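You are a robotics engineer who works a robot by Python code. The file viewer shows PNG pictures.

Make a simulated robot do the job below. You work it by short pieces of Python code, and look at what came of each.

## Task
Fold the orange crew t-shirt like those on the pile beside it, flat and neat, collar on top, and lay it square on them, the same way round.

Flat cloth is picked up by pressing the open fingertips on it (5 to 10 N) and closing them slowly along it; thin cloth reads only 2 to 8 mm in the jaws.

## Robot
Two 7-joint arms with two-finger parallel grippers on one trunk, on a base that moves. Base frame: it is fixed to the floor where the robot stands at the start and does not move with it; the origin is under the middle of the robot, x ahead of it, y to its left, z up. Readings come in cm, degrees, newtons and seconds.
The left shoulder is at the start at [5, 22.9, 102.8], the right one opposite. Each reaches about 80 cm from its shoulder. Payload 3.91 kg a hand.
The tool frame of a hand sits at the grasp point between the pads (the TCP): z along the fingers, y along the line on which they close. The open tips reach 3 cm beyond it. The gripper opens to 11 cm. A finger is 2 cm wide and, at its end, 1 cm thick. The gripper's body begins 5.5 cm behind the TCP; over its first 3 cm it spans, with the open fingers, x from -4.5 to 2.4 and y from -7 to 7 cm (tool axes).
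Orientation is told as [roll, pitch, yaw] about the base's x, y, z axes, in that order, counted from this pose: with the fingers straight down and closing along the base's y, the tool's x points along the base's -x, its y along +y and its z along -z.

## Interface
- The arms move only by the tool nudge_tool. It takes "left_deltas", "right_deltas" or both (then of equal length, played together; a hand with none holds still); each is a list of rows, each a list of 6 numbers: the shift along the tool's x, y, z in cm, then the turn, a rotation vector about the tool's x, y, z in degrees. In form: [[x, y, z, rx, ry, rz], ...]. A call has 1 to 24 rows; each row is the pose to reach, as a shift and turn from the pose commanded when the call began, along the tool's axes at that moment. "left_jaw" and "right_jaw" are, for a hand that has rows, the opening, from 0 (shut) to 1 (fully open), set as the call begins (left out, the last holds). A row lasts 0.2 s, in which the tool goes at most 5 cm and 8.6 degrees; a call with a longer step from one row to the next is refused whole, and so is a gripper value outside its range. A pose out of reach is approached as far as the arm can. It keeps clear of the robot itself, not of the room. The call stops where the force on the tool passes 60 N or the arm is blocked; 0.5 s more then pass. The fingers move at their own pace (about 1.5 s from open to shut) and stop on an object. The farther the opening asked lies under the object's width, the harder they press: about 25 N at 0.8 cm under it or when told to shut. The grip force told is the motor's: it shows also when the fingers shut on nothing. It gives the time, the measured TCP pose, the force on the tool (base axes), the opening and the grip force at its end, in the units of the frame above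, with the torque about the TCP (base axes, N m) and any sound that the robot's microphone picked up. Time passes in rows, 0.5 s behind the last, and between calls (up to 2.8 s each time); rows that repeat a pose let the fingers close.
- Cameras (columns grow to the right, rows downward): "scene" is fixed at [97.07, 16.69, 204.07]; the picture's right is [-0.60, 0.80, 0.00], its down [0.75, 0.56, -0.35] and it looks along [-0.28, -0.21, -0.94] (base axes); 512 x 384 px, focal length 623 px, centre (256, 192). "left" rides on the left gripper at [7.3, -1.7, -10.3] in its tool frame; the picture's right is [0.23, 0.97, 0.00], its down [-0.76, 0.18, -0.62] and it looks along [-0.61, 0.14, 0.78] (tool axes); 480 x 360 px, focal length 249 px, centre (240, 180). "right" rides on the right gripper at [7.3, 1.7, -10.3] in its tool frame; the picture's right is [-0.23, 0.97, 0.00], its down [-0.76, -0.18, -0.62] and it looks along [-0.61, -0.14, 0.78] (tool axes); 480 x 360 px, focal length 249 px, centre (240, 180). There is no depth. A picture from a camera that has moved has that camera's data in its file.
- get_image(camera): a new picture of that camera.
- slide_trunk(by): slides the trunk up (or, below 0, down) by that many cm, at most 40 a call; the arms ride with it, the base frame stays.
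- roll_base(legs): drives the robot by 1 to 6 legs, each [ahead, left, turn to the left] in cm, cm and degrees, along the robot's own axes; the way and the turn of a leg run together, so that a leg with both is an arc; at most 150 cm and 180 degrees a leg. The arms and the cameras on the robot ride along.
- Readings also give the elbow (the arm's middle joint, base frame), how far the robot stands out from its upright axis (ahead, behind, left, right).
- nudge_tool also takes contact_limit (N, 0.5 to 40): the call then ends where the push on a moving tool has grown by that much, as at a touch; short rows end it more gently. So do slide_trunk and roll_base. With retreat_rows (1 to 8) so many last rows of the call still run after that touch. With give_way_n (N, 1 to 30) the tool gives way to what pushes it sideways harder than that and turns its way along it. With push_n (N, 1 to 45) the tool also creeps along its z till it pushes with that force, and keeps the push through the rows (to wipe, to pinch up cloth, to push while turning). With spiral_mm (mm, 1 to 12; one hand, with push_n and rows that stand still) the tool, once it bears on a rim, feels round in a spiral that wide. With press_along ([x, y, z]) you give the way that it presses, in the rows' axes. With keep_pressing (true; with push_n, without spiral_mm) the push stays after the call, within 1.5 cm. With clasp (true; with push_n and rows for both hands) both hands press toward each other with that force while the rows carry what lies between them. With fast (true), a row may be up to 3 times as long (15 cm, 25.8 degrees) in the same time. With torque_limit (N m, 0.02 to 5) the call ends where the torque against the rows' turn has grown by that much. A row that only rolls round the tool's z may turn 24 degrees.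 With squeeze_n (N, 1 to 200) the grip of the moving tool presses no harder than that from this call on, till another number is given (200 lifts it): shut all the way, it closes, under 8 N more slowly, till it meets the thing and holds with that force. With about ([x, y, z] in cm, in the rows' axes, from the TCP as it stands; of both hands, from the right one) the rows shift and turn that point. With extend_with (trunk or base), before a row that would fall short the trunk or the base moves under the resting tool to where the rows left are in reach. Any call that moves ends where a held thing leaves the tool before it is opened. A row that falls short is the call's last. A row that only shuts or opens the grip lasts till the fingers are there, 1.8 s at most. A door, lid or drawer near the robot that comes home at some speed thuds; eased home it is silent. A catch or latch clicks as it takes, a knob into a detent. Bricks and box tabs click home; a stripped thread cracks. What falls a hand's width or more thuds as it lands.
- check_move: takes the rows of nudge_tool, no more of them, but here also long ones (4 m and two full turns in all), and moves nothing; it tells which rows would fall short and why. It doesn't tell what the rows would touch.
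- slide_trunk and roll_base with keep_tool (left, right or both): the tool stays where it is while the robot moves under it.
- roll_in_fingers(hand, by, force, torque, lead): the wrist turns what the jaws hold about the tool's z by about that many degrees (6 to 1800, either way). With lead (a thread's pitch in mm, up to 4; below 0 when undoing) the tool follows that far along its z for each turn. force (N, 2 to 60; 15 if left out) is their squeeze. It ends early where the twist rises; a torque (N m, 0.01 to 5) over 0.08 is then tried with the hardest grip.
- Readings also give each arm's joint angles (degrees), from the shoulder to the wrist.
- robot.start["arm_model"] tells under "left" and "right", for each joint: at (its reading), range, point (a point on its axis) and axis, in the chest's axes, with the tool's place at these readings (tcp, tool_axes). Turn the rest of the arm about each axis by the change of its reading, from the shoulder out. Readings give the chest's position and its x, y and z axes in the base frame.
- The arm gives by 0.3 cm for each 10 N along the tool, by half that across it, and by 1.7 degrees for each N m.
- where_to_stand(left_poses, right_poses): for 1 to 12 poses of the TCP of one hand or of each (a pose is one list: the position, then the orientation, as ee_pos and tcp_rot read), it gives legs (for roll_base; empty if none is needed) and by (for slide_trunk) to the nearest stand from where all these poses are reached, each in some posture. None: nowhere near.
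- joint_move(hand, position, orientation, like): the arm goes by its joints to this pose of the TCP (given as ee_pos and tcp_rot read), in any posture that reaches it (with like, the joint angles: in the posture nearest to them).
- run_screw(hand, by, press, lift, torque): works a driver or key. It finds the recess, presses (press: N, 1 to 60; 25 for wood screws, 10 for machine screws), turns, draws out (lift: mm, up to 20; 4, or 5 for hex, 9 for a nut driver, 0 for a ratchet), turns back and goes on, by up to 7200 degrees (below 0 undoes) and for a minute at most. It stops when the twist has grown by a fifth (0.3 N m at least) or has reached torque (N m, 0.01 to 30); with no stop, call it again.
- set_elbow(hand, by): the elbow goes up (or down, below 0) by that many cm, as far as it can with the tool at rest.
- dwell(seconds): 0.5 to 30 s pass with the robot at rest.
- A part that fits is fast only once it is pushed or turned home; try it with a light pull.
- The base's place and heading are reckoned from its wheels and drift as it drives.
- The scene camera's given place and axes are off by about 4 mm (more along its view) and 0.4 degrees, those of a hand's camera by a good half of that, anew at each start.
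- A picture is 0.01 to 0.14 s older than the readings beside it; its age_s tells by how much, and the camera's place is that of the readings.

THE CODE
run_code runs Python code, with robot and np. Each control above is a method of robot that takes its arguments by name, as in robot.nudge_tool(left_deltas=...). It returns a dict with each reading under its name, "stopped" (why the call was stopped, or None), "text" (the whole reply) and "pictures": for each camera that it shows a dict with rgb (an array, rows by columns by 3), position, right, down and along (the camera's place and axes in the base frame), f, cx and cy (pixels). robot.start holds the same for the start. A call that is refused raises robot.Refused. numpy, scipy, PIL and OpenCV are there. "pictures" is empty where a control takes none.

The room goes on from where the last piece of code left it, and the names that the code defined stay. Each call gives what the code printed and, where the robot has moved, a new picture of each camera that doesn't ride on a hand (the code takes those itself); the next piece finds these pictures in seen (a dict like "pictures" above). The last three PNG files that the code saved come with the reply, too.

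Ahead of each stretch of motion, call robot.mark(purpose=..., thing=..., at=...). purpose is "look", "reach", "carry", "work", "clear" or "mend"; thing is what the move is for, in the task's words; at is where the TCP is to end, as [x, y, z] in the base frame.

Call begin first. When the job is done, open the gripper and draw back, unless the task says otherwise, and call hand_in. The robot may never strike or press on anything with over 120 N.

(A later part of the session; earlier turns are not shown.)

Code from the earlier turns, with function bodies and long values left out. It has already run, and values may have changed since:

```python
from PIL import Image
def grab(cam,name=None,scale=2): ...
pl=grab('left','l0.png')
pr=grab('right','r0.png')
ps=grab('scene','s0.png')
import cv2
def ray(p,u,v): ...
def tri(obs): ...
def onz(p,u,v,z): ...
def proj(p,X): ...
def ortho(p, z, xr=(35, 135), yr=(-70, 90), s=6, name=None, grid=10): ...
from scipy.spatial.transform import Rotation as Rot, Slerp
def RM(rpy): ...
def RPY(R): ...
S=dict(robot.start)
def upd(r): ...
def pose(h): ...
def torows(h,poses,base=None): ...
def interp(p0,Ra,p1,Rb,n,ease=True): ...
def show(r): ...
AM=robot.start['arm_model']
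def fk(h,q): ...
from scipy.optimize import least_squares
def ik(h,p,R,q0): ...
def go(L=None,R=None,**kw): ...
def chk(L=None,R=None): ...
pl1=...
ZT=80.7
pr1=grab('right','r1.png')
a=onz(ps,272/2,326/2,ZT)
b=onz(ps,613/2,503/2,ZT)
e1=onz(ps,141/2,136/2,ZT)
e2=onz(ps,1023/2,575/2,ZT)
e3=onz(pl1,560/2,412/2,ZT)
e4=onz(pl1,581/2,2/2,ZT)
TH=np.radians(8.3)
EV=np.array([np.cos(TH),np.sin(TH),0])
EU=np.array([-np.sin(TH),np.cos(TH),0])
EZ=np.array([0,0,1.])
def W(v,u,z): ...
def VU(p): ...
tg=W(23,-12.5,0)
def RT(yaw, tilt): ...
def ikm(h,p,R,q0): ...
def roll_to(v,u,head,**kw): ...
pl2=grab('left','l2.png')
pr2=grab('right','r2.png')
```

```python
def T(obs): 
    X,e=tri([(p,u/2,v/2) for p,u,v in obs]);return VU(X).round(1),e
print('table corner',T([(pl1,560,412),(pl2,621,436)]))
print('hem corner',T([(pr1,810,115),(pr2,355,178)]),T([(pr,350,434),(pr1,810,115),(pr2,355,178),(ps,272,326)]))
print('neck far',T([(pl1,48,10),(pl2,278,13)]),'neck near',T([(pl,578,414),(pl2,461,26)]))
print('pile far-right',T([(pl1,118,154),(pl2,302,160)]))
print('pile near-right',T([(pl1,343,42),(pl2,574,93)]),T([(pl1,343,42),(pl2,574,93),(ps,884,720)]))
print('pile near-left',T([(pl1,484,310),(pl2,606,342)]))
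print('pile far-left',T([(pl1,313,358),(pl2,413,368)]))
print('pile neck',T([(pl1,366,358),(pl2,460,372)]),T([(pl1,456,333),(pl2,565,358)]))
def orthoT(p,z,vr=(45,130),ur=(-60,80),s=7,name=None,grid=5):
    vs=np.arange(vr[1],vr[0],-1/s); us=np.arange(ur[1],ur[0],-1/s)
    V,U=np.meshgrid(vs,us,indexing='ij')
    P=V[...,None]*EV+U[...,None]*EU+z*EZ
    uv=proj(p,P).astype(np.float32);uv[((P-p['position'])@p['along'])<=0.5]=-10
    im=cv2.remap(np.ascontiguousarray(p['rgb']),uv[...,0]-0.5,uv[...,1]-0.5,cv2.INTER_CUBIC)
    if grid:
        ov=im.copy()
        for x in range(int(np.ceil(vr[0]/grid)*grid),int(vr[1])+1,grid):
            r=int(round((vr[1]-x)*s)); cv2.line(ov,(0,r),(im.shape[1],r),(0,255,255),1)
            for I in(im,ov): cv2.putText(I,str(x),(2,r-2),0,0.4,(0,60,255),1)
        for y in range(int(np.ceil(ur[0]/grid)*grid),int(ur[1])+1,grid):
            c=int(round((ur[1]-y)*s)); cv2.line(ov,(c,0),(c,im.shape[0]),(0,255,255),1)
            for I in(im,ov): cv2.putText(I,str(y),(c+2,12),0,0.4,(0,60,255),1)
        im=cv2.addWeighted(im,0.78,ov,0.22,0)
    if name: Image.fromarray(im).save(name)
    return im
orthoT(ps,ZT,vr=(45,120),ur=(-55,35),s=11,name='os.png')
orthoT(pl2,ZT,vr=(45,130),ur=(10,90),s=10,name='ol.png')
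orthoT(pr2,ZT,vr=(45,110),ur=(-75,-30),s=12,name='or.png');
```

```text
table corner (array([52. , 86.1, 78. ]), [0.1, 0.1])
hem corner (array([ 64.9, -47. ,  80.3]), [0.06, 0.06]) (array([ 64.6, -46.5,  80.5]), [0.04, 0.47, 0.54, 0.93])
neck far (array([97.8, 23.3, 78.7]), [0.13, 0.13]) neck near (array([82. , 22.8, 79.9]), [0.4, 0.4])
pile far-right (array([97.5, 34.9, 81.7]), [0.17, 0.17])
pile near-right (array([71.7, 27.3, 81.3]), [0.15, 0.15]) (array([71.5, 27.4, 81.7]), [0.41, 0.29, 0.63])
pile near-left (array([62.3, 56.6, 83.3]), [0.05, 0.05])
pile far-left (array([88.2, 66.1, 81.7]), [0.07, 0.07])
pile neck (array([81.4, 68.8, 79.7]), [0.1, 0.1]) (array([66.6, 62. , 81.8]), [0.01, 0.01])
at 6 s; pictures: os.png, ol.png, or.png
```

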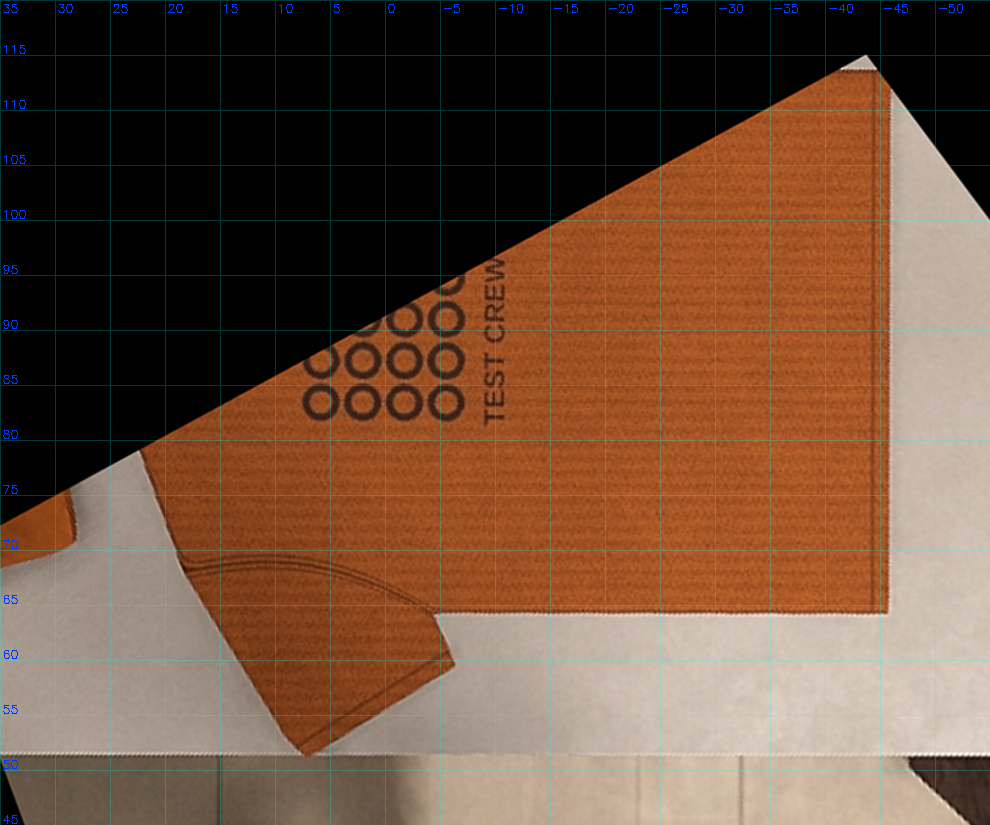

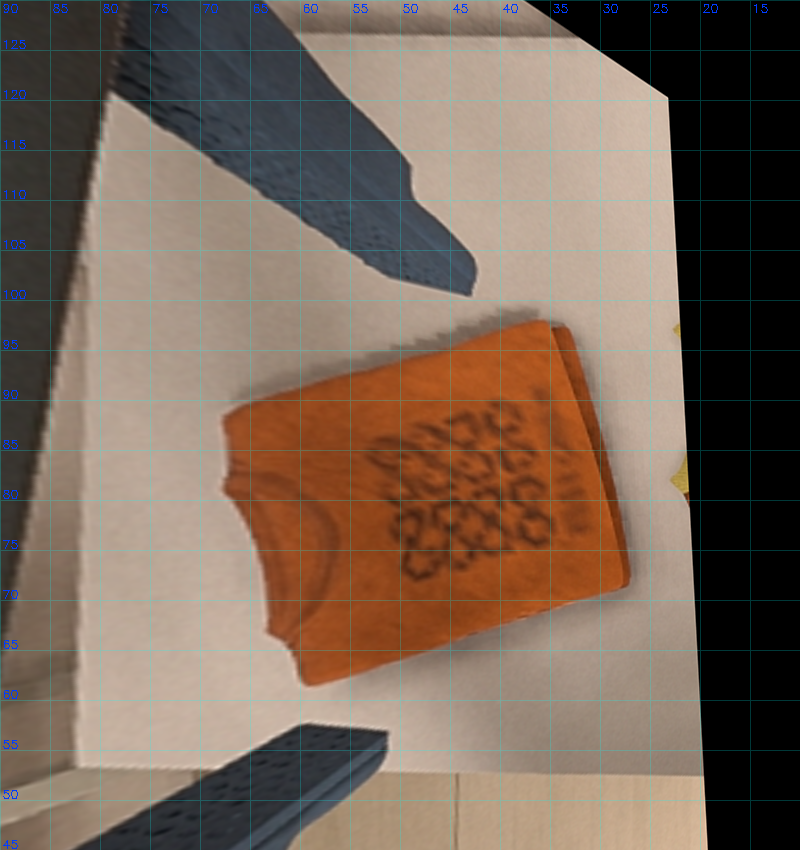

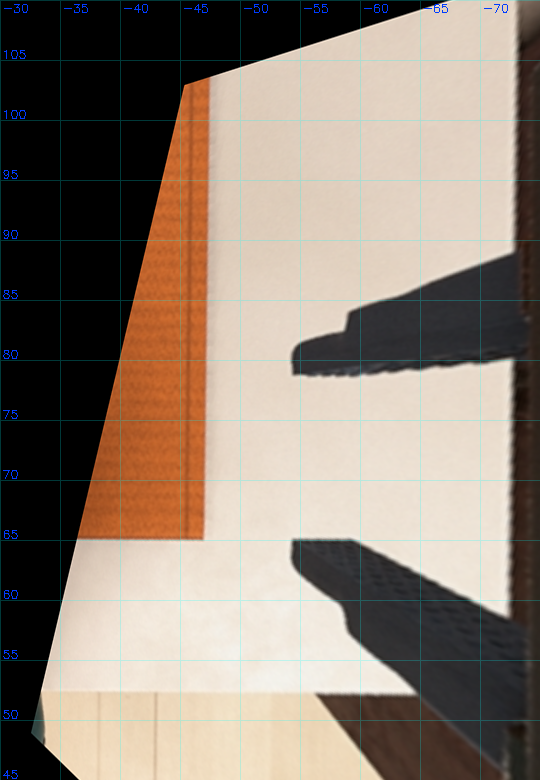

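```python
RZ=Rot.from_euler('z',TH).as_matrix()
def RW(yaw,tilt=0): return RZ@RT(yaw,tilt)
gl=W(76.3,18,88);gr=W(76.3,-45,88)
L=interp(*pose('left'),gl,RW(90),11);R=interp(*pose('right'),gr,RW(-90),11)
if 'every row' in chk(L,R):
    robot.mark(purpose='reach',thing='orange crew t-shirt',at=[float(x) for x in gl])
    go(L,R,left_jaw=0.45,right_jaw=0.45)
    pl3=grab('left','l3.png');pr3=grab('right','r3.png')
    a=orthoT(pl3,80.2,vr=(62,92),ur=(8,32),s=22,grid=2);b=orthoT(pr3,80.2,vr=(62,92),ur=(-58,-34),s=22,grid=2)
    Image.fromarray(np.hstack([a,b])).save('o.png')
```

```text
every row is in reach
stopped: None t 8.3
left [72.93, 28.81, 88.03] [-0.2, -0.2, 98.1] F [0.2, -0.1, 0.1] open 4.95 gf 0.1 q [117.5, 47.3, -123.5, 86.5, -70.9, 79.2, -58.0] elb [44.98, 39.01, 112.0]
right [82.02, -33.45, 87.94] [0.0, -0.3, -82.0] F [0.3, 0.3, 0.3] open 4.99 gf 0.1 q [116.4, 49.0, -122.3, 84.8, -72.0, 80.6, -60.5] elb [57.29, -49.91, 111.39]
base [26.49, -8.63, 8.0] chest [26.35, -8.66, 102.68] out [57.0, 30.0, 52.0, 52.0]
at 8 s; pictures: scene, l3.png, r3.png, o.png
```

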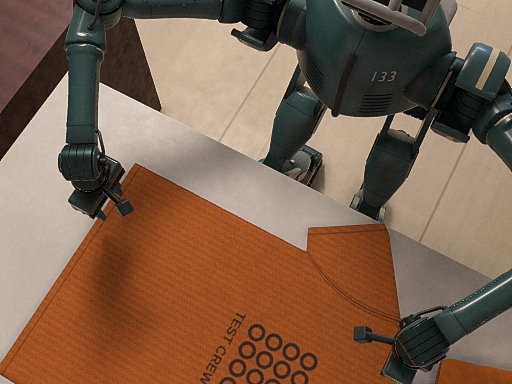

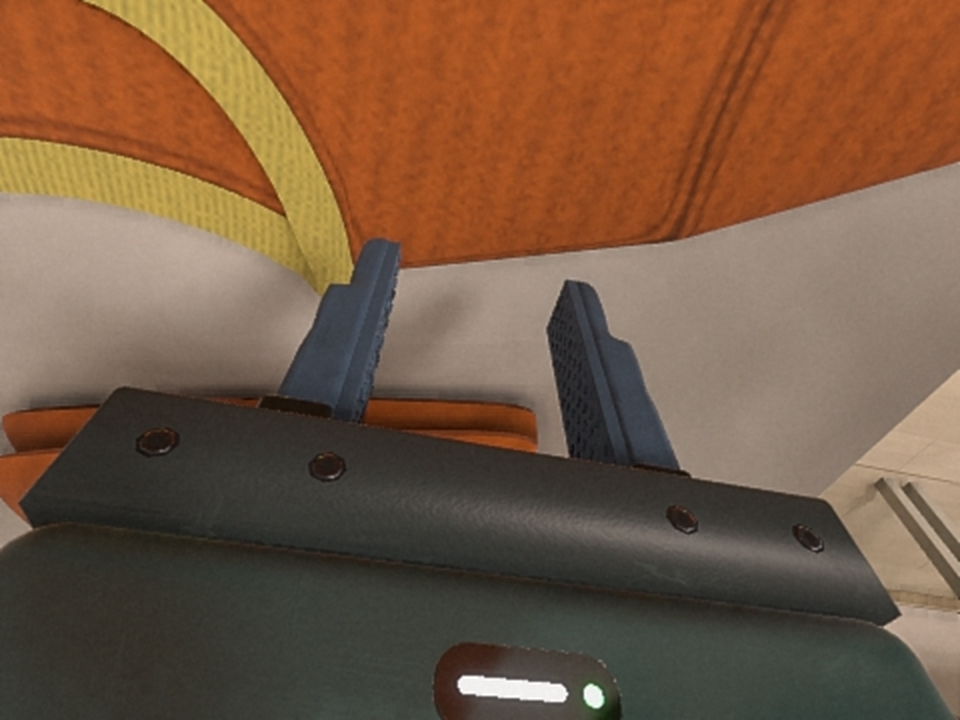

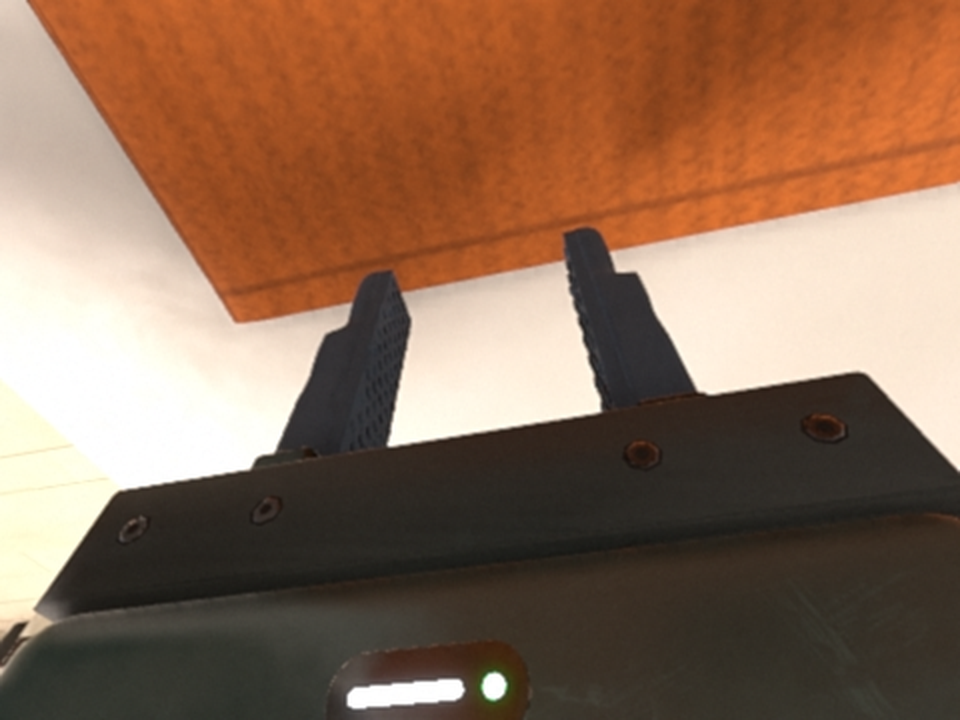

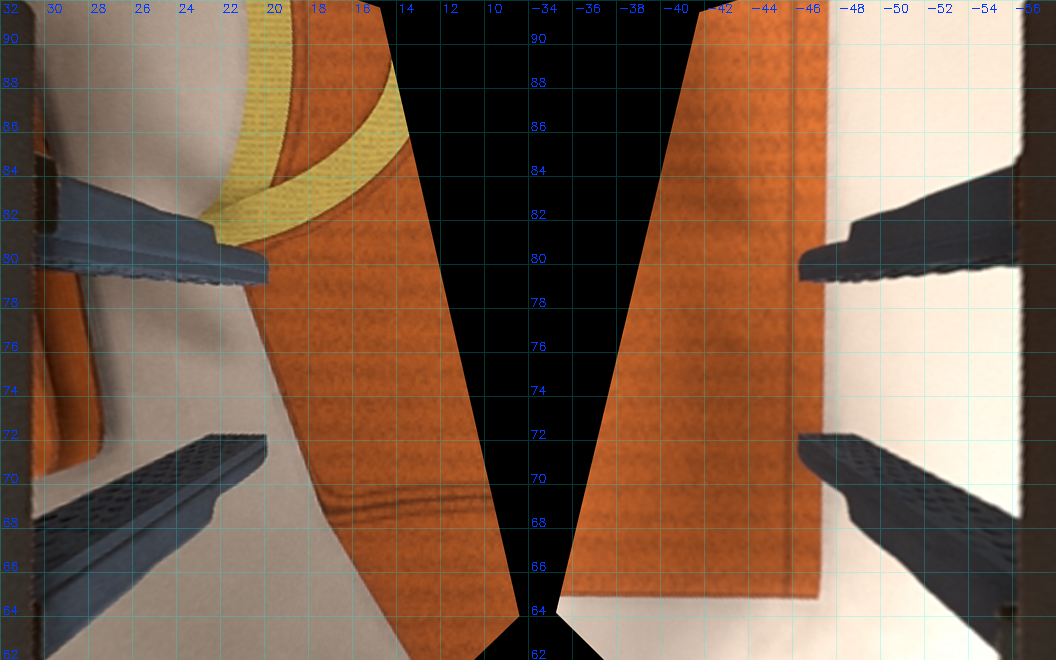

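```python
print(T([(pr2,355,178),(pr3,237,322)]),T([(pl,550,320),(pl3,678,240)]))
gl=W(76.3,17.7,84.2);gr=W(76.3,-45.4,84.2)
L=interp(*pose('left'),gl,RW(90),3);R=interp(*pose('right'),gr,RW(-90),3)
robot.mark(purpose='reach',thing='orange crew t-shirt',at=[float(x) for x in W(76.3,17.7,83.2)])
go(L,R,contact_limit=6)
Z=[[0,0,0,0,0,0]]
r=upd(robot.nudge_tool(left_deltas=Z*6,right_deltas=Z*6,push_n=7));show(r);print(r['text'])
pl4=grab('left','l4.png');pr4=grab('right','r4.png')
```

```text
(array([ 64.9, -47. ,  80.3]), [0.08, 0.08]) (array([68.8, 17. , 80.6]), [0.13, 0.13])
stopped: None t 10.3
left [72.89, 28.56, 84.14] [0.3, 0.1, 98.6] F [0.0, 0.0, 0.2] open 4.95 gf 0.0 q [113.2, 47.1, -124.1, 86.9, -72.7, 75.0, -56.8] elb [45.72, 38.98, 110.41]
right [82.07, -33.94, 84.32] [0.2, 0.3, -81.5] F [-0.2, 0.2, 0.4] open 4.99 gf 0.0 q [112.4, 50.1, -122.8, 85.2, -74.0, 76.2, -61.3] elb [57.5, -50.3, 109.81]
base [26.49, -8.63, 8.0] chest [26.35, -8.66, 102.69] out [57.0, 30.0, 52.0, 53.0]
stopped: None t 11.8
left [72.88, 28.57, 83.2] [0.0, 0.2, 98.6] F [-1.3, 0.4, 7.7] open 4.95 gf 0.0 q [111.9, 47.1, -124.2, 86.9, -73.5, 73.6, -56.6] elb [45.9, 39.11, 109.99]
right [82.06, -33.98, 83.55] [0.4, 0.2, -81.5] F [-0.3, -0.9, 8.0] open 4.99 gf 0.0 q [111.4, 50.0, -122.8, 85.1, -74.6, 75.2, -61.2] elb [57.68, -50.18, 109.38]
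base [26.49, -8.63, 8.0] chest [26.25, -8.67, 102.74] out [57.0, 30.0, 52.0, 53.0]
t: 11.8
left_ee_pos: [72.88, 28.57, 83.2]
left_tcp_rot: [0.0, 0.2, 98.6]
left_contact_force: [-1.3, 0.4, 7.7]
left_mean force: [-0.2, 0.1, 2.33]
left_ft_torque: [0.0, 0.02, 0.0]
left_opening: 4.95
left_gripper_force: 0.0
left_joint angles: [111.9, 47.1, -124.2, 86.9, -73.5, 73.6, -56.6]
left_elbow: [45.9, 39.11, 109.99]
right_ee_pos: [82.06, -33.98, 83.55]
right_tcp_rot: [0.4, 0.2, -81.5]
right_contact_force: [-0.3, -0.9, 8.0]
right_mean force: [-0.14, -0.32, 3.31]
right_ft_torque: [-0.07, 0.06, 0.01]
right_opening: 4.99
right_gripper_force: 0.0
right_joint angles: [111.4, 50.0, -122.8, 85.1, -74.6, 75.2, -61.2]
right_elbow: [57.68, -50.18, 109.38]
left joints allow a turn about the tool's z of: [110.0, -230.0]
right joints allow a turn about the tool's z of: [240.0, -110.0]
trunk travel left (down, up): [-24.7, 25.6]
robot x, y, heading: [26.49, -8.63, 8.0]
stands out: [57.0, 30.0, 52.0, 53.0]
chest position: [26.25, -8.67, 102.74]
chest axes: [[0.99, 0.1413, 0.0014], [-0.1413, 0.99, -0.0001], [-0.0014, -0.0001, 1.0]]
at 12 s; pictures: scene, l4.png, r4.png
```

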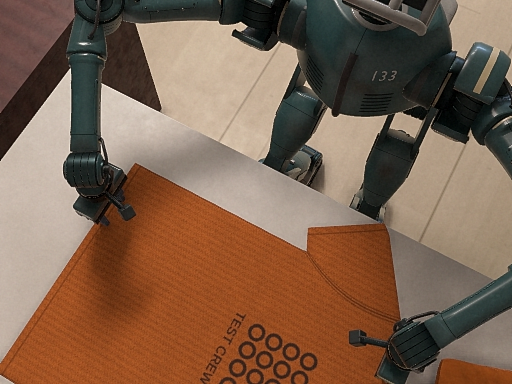

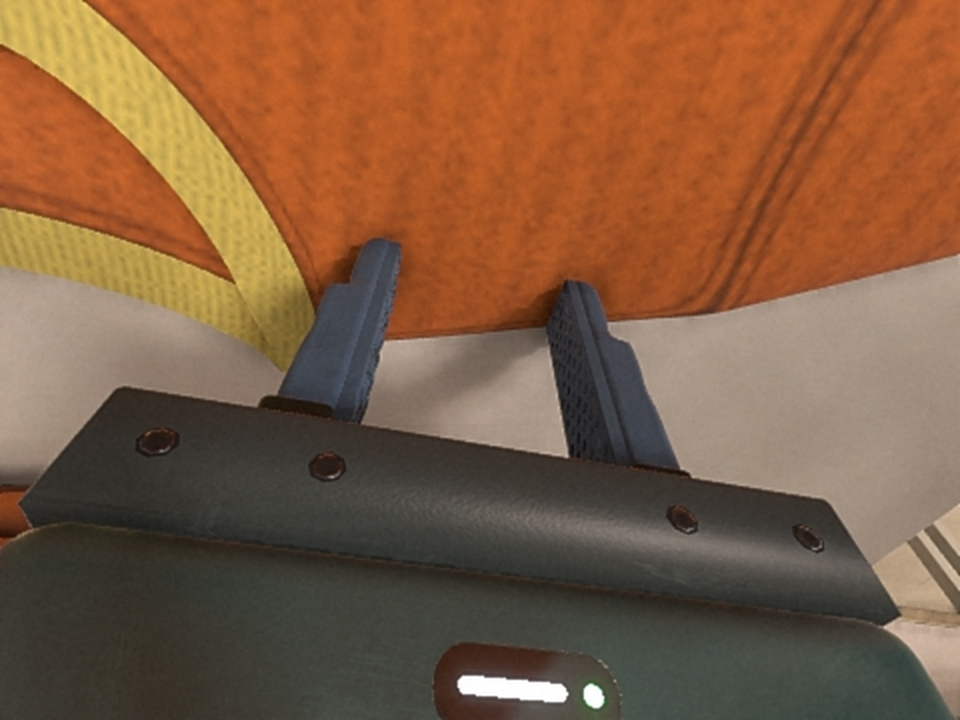

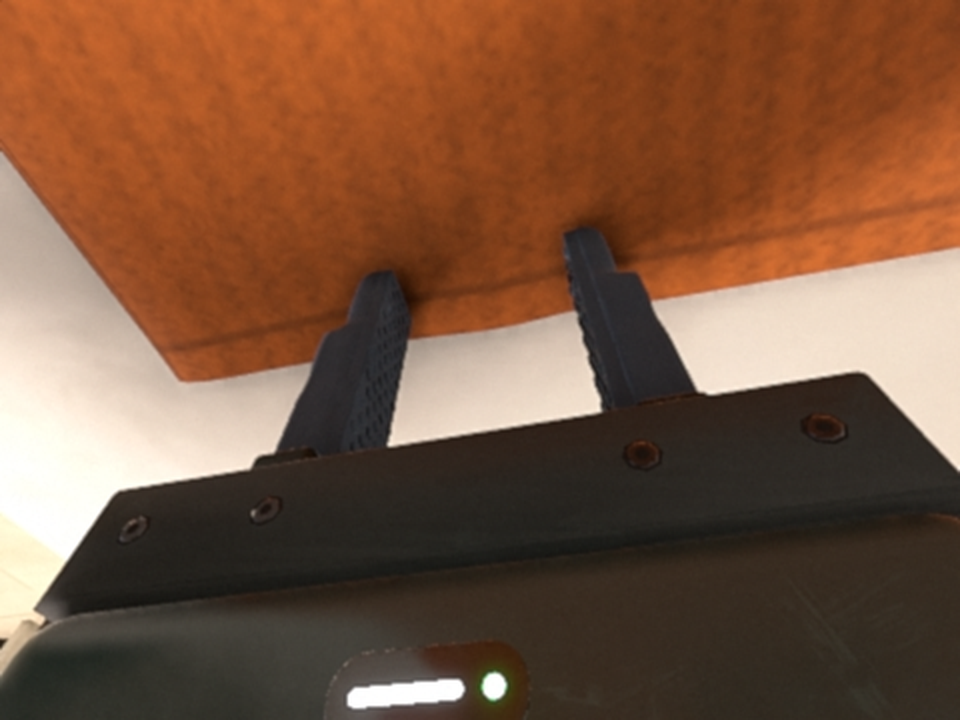

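```python
robot.mark(purpose='work',thing='orange crew t-shirt',at=[float(x) for x in W(76.3,17.7,83.2)])
r=upd(robot.nudge_tool(left_deltas=Z*9,right_deltas=Z*9,push_n=7,left_jaw=0,right_jaw=0,squeeze_n=7.5));show(r)
pl4=grab('left','l4.png');pr4=grab('right','r4.png')
```

```text
stopped: None t 16.9
left [72.96, 28.47, 83.23] [-0.4, 0.1, 98.4] F [0.7, 0.1, 6.8] open 0.55 gf 5.9 q [111.9, 47.2, -123.9, 87.2, -74.0, 73.6, -56.4] elb [45.9, 39.11, 109.99]
right [82.11, -33.88, 83.57] [0.3, 0.4, -81.2] F [1.0, 0.6, 6.8] open 0.44 gf 8.2 q [111.1, 50.0, -122.4, 84.9, -74.5, 75.4, -61.5] elb [57.68, -50.18, 109.38]
base [26.49, -8.63, 8.0] chest [26.28, -8.66, 102.72] out [57.0, 30.0, 52.0, 53.0]
at 17 s; pictures: scene, l4.png, r4.png
```

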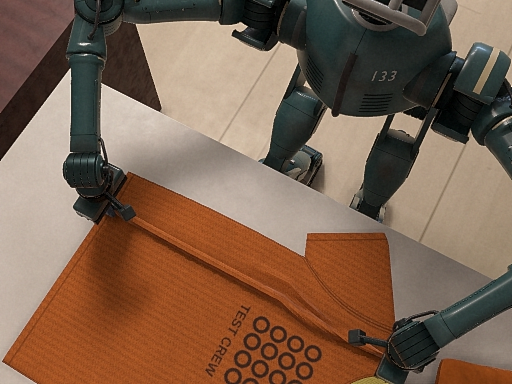

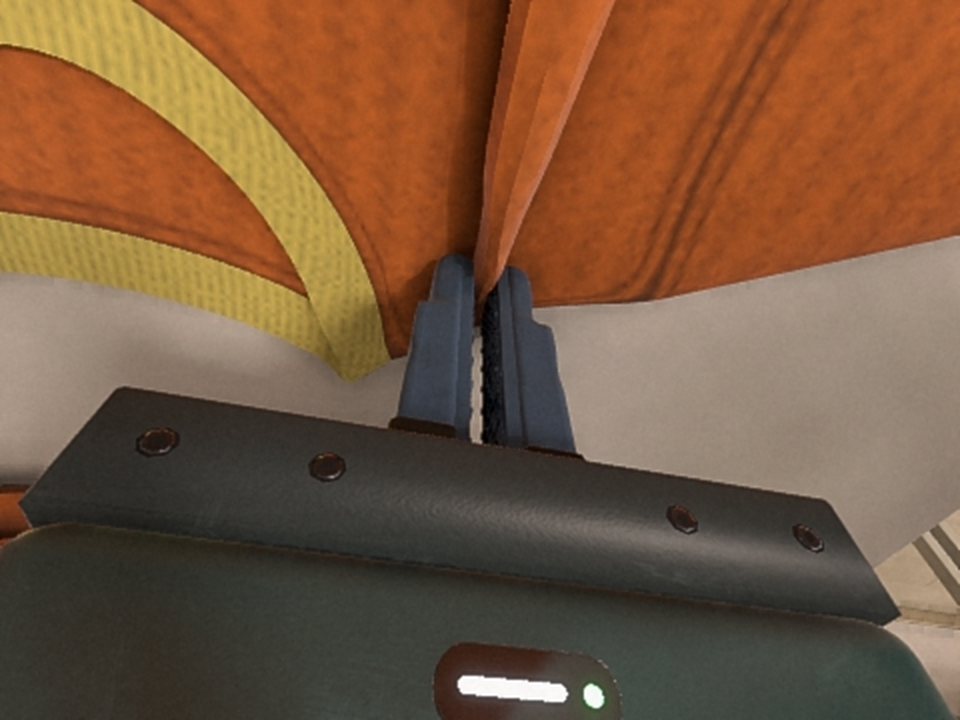

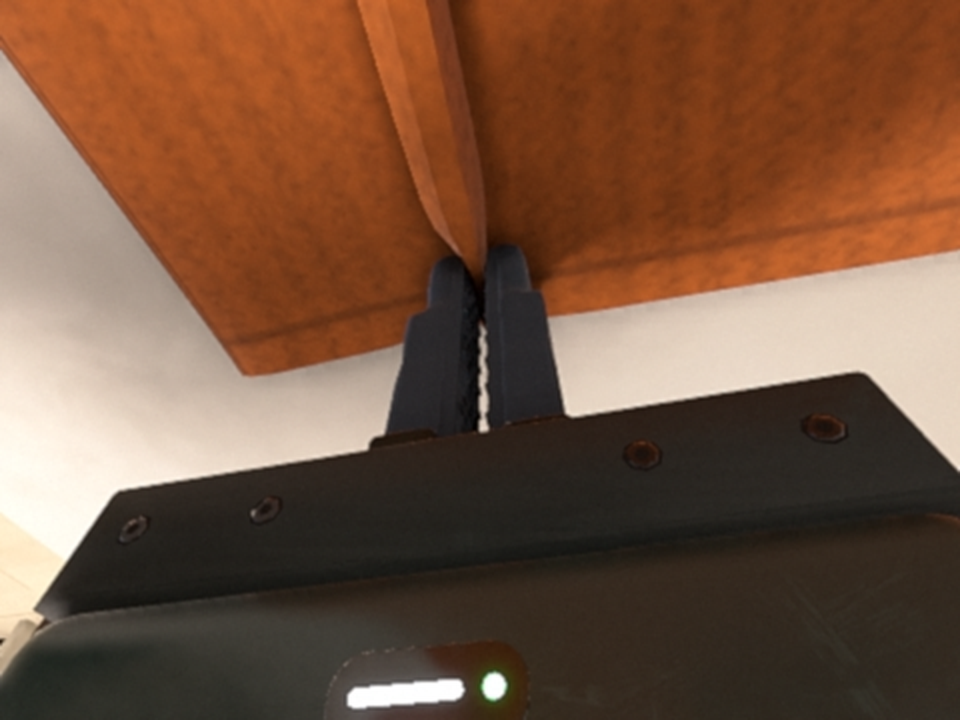

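```python
def line(keys,ul,ur,n,ease=True):
    # keys: (v,z,tilt) along a smooth path, for both hands
    from scipy.interpolate import PchipInterpolator
    K=np.array(keys,float);d=np.r_[0,np.cumsum(np.linalg.norm(np.diff(K[:,:2],axis=0),axis=1))];f=PchipInterpolator(d/d[-1],K)
    L=[];R=[]
    for i in range(1,n+1):
        t=i/n
        if ease: t=0.35*t+0.65*t*t*(3-2*t)
        v,z,tl=f(t);L.append((W(v,ul,z),RW(90,tl)));R.append((W(v,ur,z+0.3),RW(-90,tl)))
    return L,R
L,R=line([(76.3,83.2,0),(77,92,0),(79,102,3),(81,111,8)],17.7,-45.4,16)
L=[pose('left')]+L;R=[pose('right')]+R
if 'every row' in chk(L,R):
    robot.mark(purpose='work',thing='orange crew t-shirt',at=[float(x) for x in L[-1][0]])
    go(L,R,left_jaw=0,right_jaw=0,squeeze_n=200)
    pl5=grab('left','l4.png');pr5=grab('right','r4.png');ps5=grab('scene','s.png')
```

```text
every row is in reach
stopped: None t 20.9
left [77.83, 29.4, 110.47] [-7.4, 0.2, 98.2] F [0.3, -0.7, -0.5] open 0.53 gf 5.7 q [128.5, 32.7, -112.7, 54.1, -66.1, 101.2, -71.2] elb [47.4, 32.8, 119.02]
right [86.75, -33.26, 110.91] [7.5, -0.1, -81.9] F [-0.6, 0.6, -0.7] open 0.37 gf 25.5 q [128.3, 34.0, -112.0, 51.7, -68.0, 102.7, -74.8] elb [57.99, -43.2, 118.79]
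base [26.49, -8.63, 8.0] chest [26.34, -8.67, 102.79] out [61.0, 30.0, 45.0, 45.0]
at 22 s; pictures: scene, l4.png, r4.png, s.png
```

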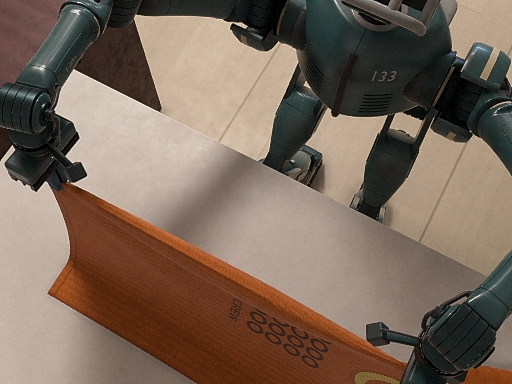

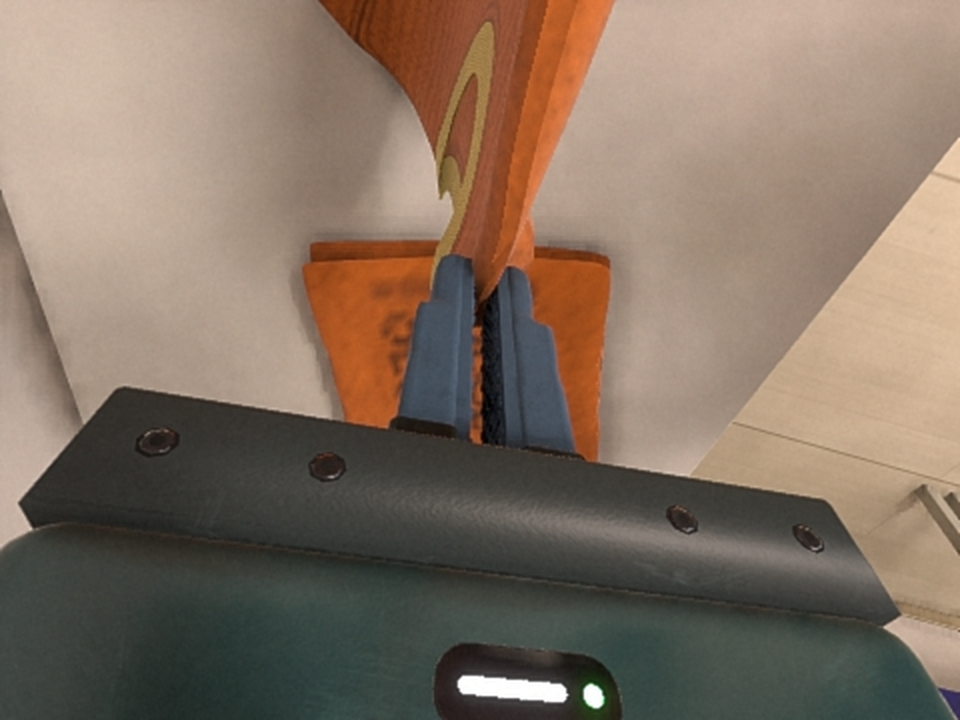

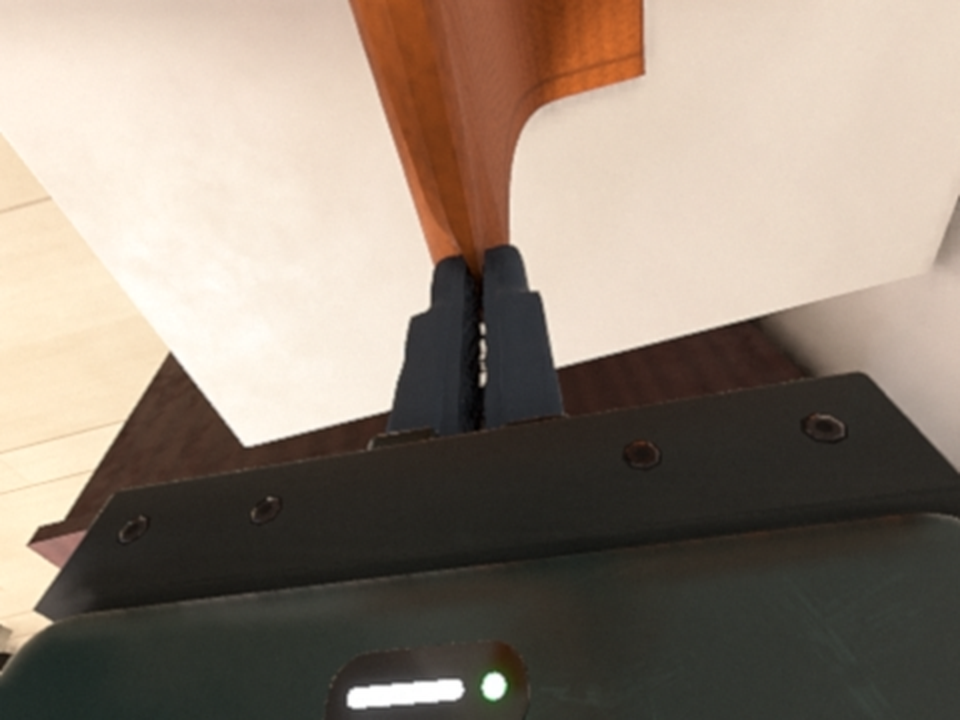

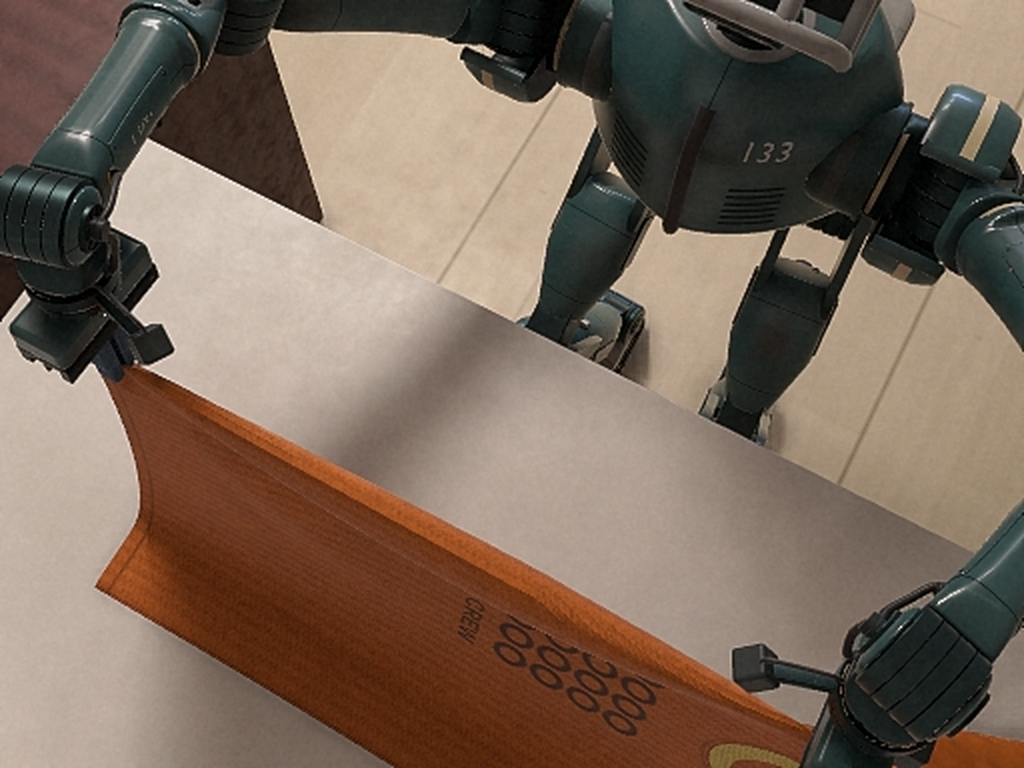

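```python
ZT=80.35
print('far hem corner',VU(onz(pr5,645/2,73/2,ZT)).round(1),VU(onz(ps5,95/2,586/2,ZT)).round(1))
L,R=line([(81.2,110.5,7.5),(76,108,8),(67,98,12),(59,88,17),(55.3,84.3,20)],17.7,-45.4,22)
t=chk(L,R)
for h,P in(('left',L),('right',R)):
    c=np.array(S['chest position']);A=np.array(S['chest axes'])
    q,e,m=ikm(h,A@(P[-1][0]-c),A@P[-1][1],np.array(S[h+'_joint angles']));print(q.round(),e,m,fk(h,q)[2][3].round())
```

```text
far hem corner [ 97.4 -47.3  80.4] [ 96.5 -46.   80.4]
left hand would fall short: row 20, 21, 22 (row 20: joint 4 at its end (1 is at the shoulder); short by 1.1 cm and 1.0 degrees; the last pose is in reach with the trunk moved by 10.0 cm; with extend_with the robot looks for a place from which the rows are in reach)
right hand would fall short: row 21, 22 (row 21: joint 4 at its end (1 is at the shoulder); short by 0.6 cm and 0.0 degrees; the last pose is in reach with the trunk moved by -10.0 cm; with extend_with the robot looks for a place from which the rows are in reach)
[ 128.   91. -129.  144. -105.   79.  -35.] 2.057475129740923 2.842170943040401e-14 [ 7. 54. -0.]
[  5. 121. -20. 144. -99.  44. -35.] 0.9229485342744926 2.842170943040401e-14 [  5. -50.  16.]
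at 22 s; pictures: scene
```

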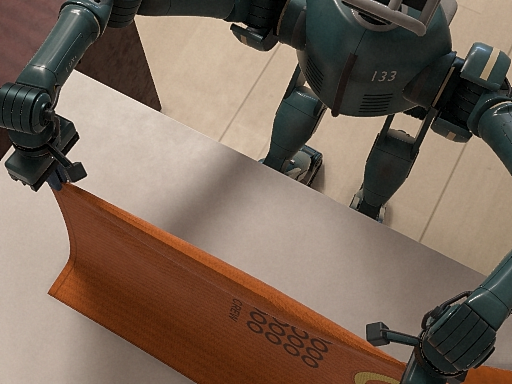

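```python
L,R=line([(81.2,110.5,7.5),(77,107.5,8),(68.5,97.5,11),(61,87.8,14),(57.5,84.1,16)],17.7,-45.4,22)
if 'every row' in chk(L,R):
    robot.mark(purpose='work',thing='orange crew t-shirt',at=[float(x) for x in L[-1][0]])
    go(L,R)
    pl6=grab('left','l4.png');pr6=grab('right','r4.png');ps6=grab('scene');orthoT(ps6,ZT+0.3,vr=(45,115),ur=(-55,35),s=11,name='os.png')
```

```text
every row is in reach
stopped: None t 26.4
left [54.32, 25.75, 84.03] [-16.0, 0.1, 98.7] F [0.3, 0.0, 0.8] open 0.53 gf 5.4 q [119.7, 86.2, -121.4, 142.4, -103.7, 78.6, -32.1] elb [27.41, 45.79, 103.71]
right [63.61, -36.55, 84.25] [16.0, 0.1, -81.9] F [-0.9, 0.1, -0.1] open 0.37 gf 25.0 q [124.2, 91.7, -124.4, 139.7, -102.7, 79.9, -40.7] elb [40.12, -61.2, 102.2]
base [26.49, -8.63, 8.0] chest [26.34, -8.67, 102.75] out [37.0, 30.0, 60.0, 60.0]
at 27 s; pictures: scene, l4.png, r4.png, os.png
```

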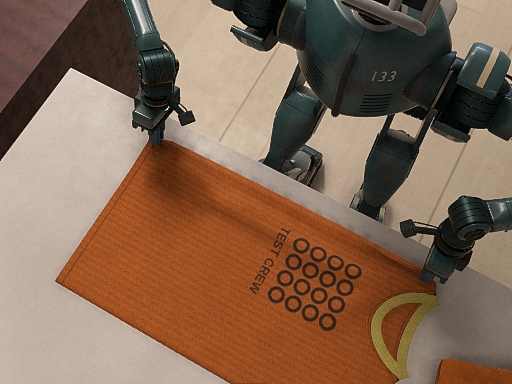

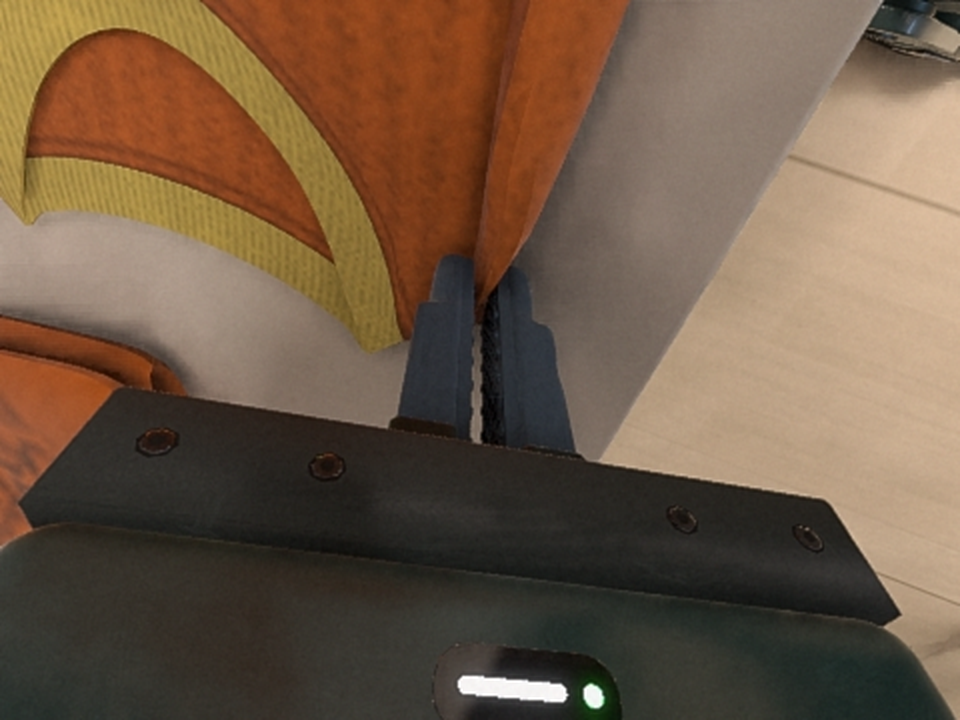

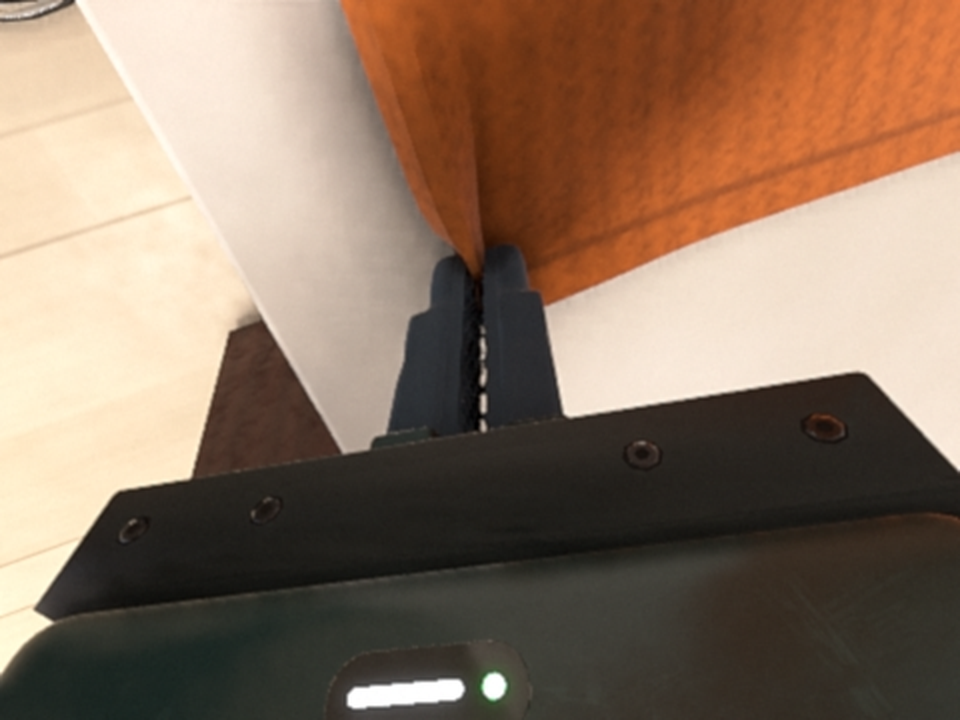

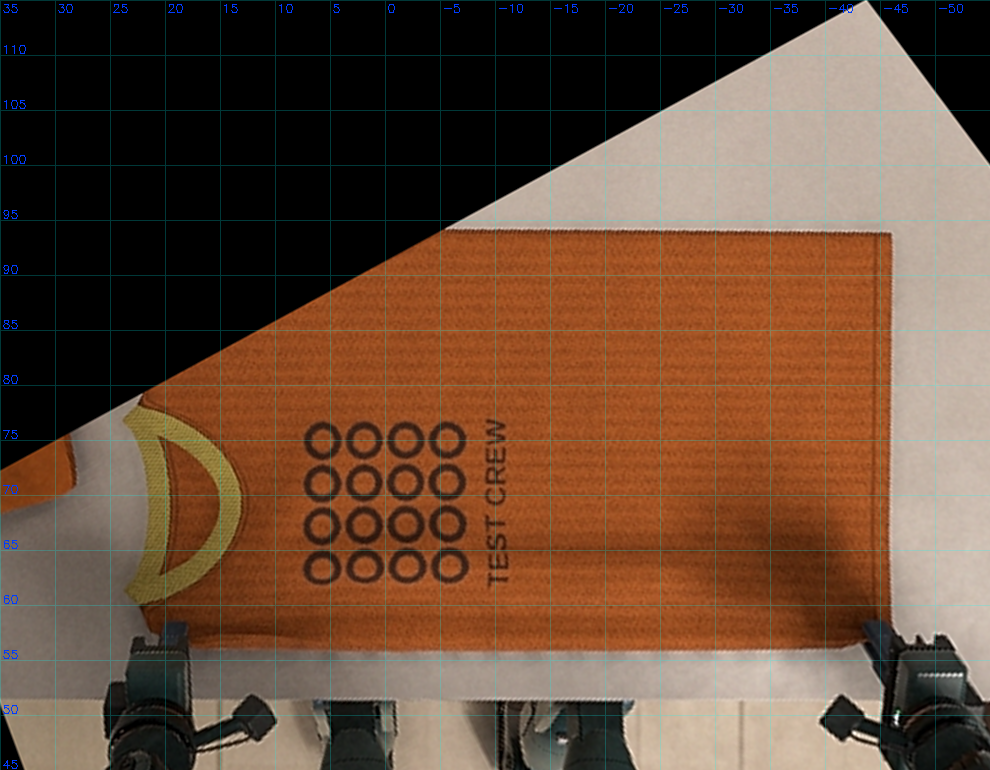

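```python
L0,R0_=line([(57.5,84.1,16),(57.4,84.4,16),(57.2,85.2,16)],17.7,-45.4,3,ease=False)
L1,R1=line([(57.2,85.2,16),(57.6,88.5,14),(62,91.5,11),(74,91.5,3),(83.2,88,0)],17.7,-45.4,13)
L=L0+L1;R=R0_+R1
if 'every row' in chk(L,R):
    robot.mark(purpose='reach',thing='orange crew t-shirt',at=[float(x) for x in L[-1][0]])
    go(L,R,left_jaw=0.45,right_jaw=0.45)
    pl7=grab('left','l4.png');pr7=grab('right');ps7=grab('scene');orthoT(ps7,ZT+0.3,vr=(45,115),ur=(-55,35),s=11,name='os.png')
    a=orthoT(pl7,ZT+0.1,vr=(54,104),ur=(4,30),s=18,grid=2);b=orthoT(pr7,ZT+0.1,vr=(54,104),ur=(-56,-30),s=18,grid=2)
    Image.fromarray(np.hstack([a,b])).save('o.png')
```

```text
every row is in reach
stopped: None t 30.2
left [79.77, 29.35, 88.04] [-0.1, 0.0, 97.9] F [0.0, 0.1, 0.5] open 4.95 gf 0.1 q [106.5, 37.1, -113.1, 63.8, -72.5, 84.5, -67.0] elb [50.41, 35.31, 109.3]
right [88.83, -32.84, 88.38] [0.3, -0.2, -81.5] F [-0.3, 0.0, 0.2] open 4.91 gf 0.0 q [106.7, 38.7, -113.3, 61.5, -72.8, 85.1, -70.9] elb [61.31, -44.9, 109.21]
base [26.49, -8.63, 8.0] chest [26.34, -8.67, 102.69] out [64.0, 30.0, 47.0, 48.0]
at 30 s; pictures: scene, l4.png, os.png, o.png
```

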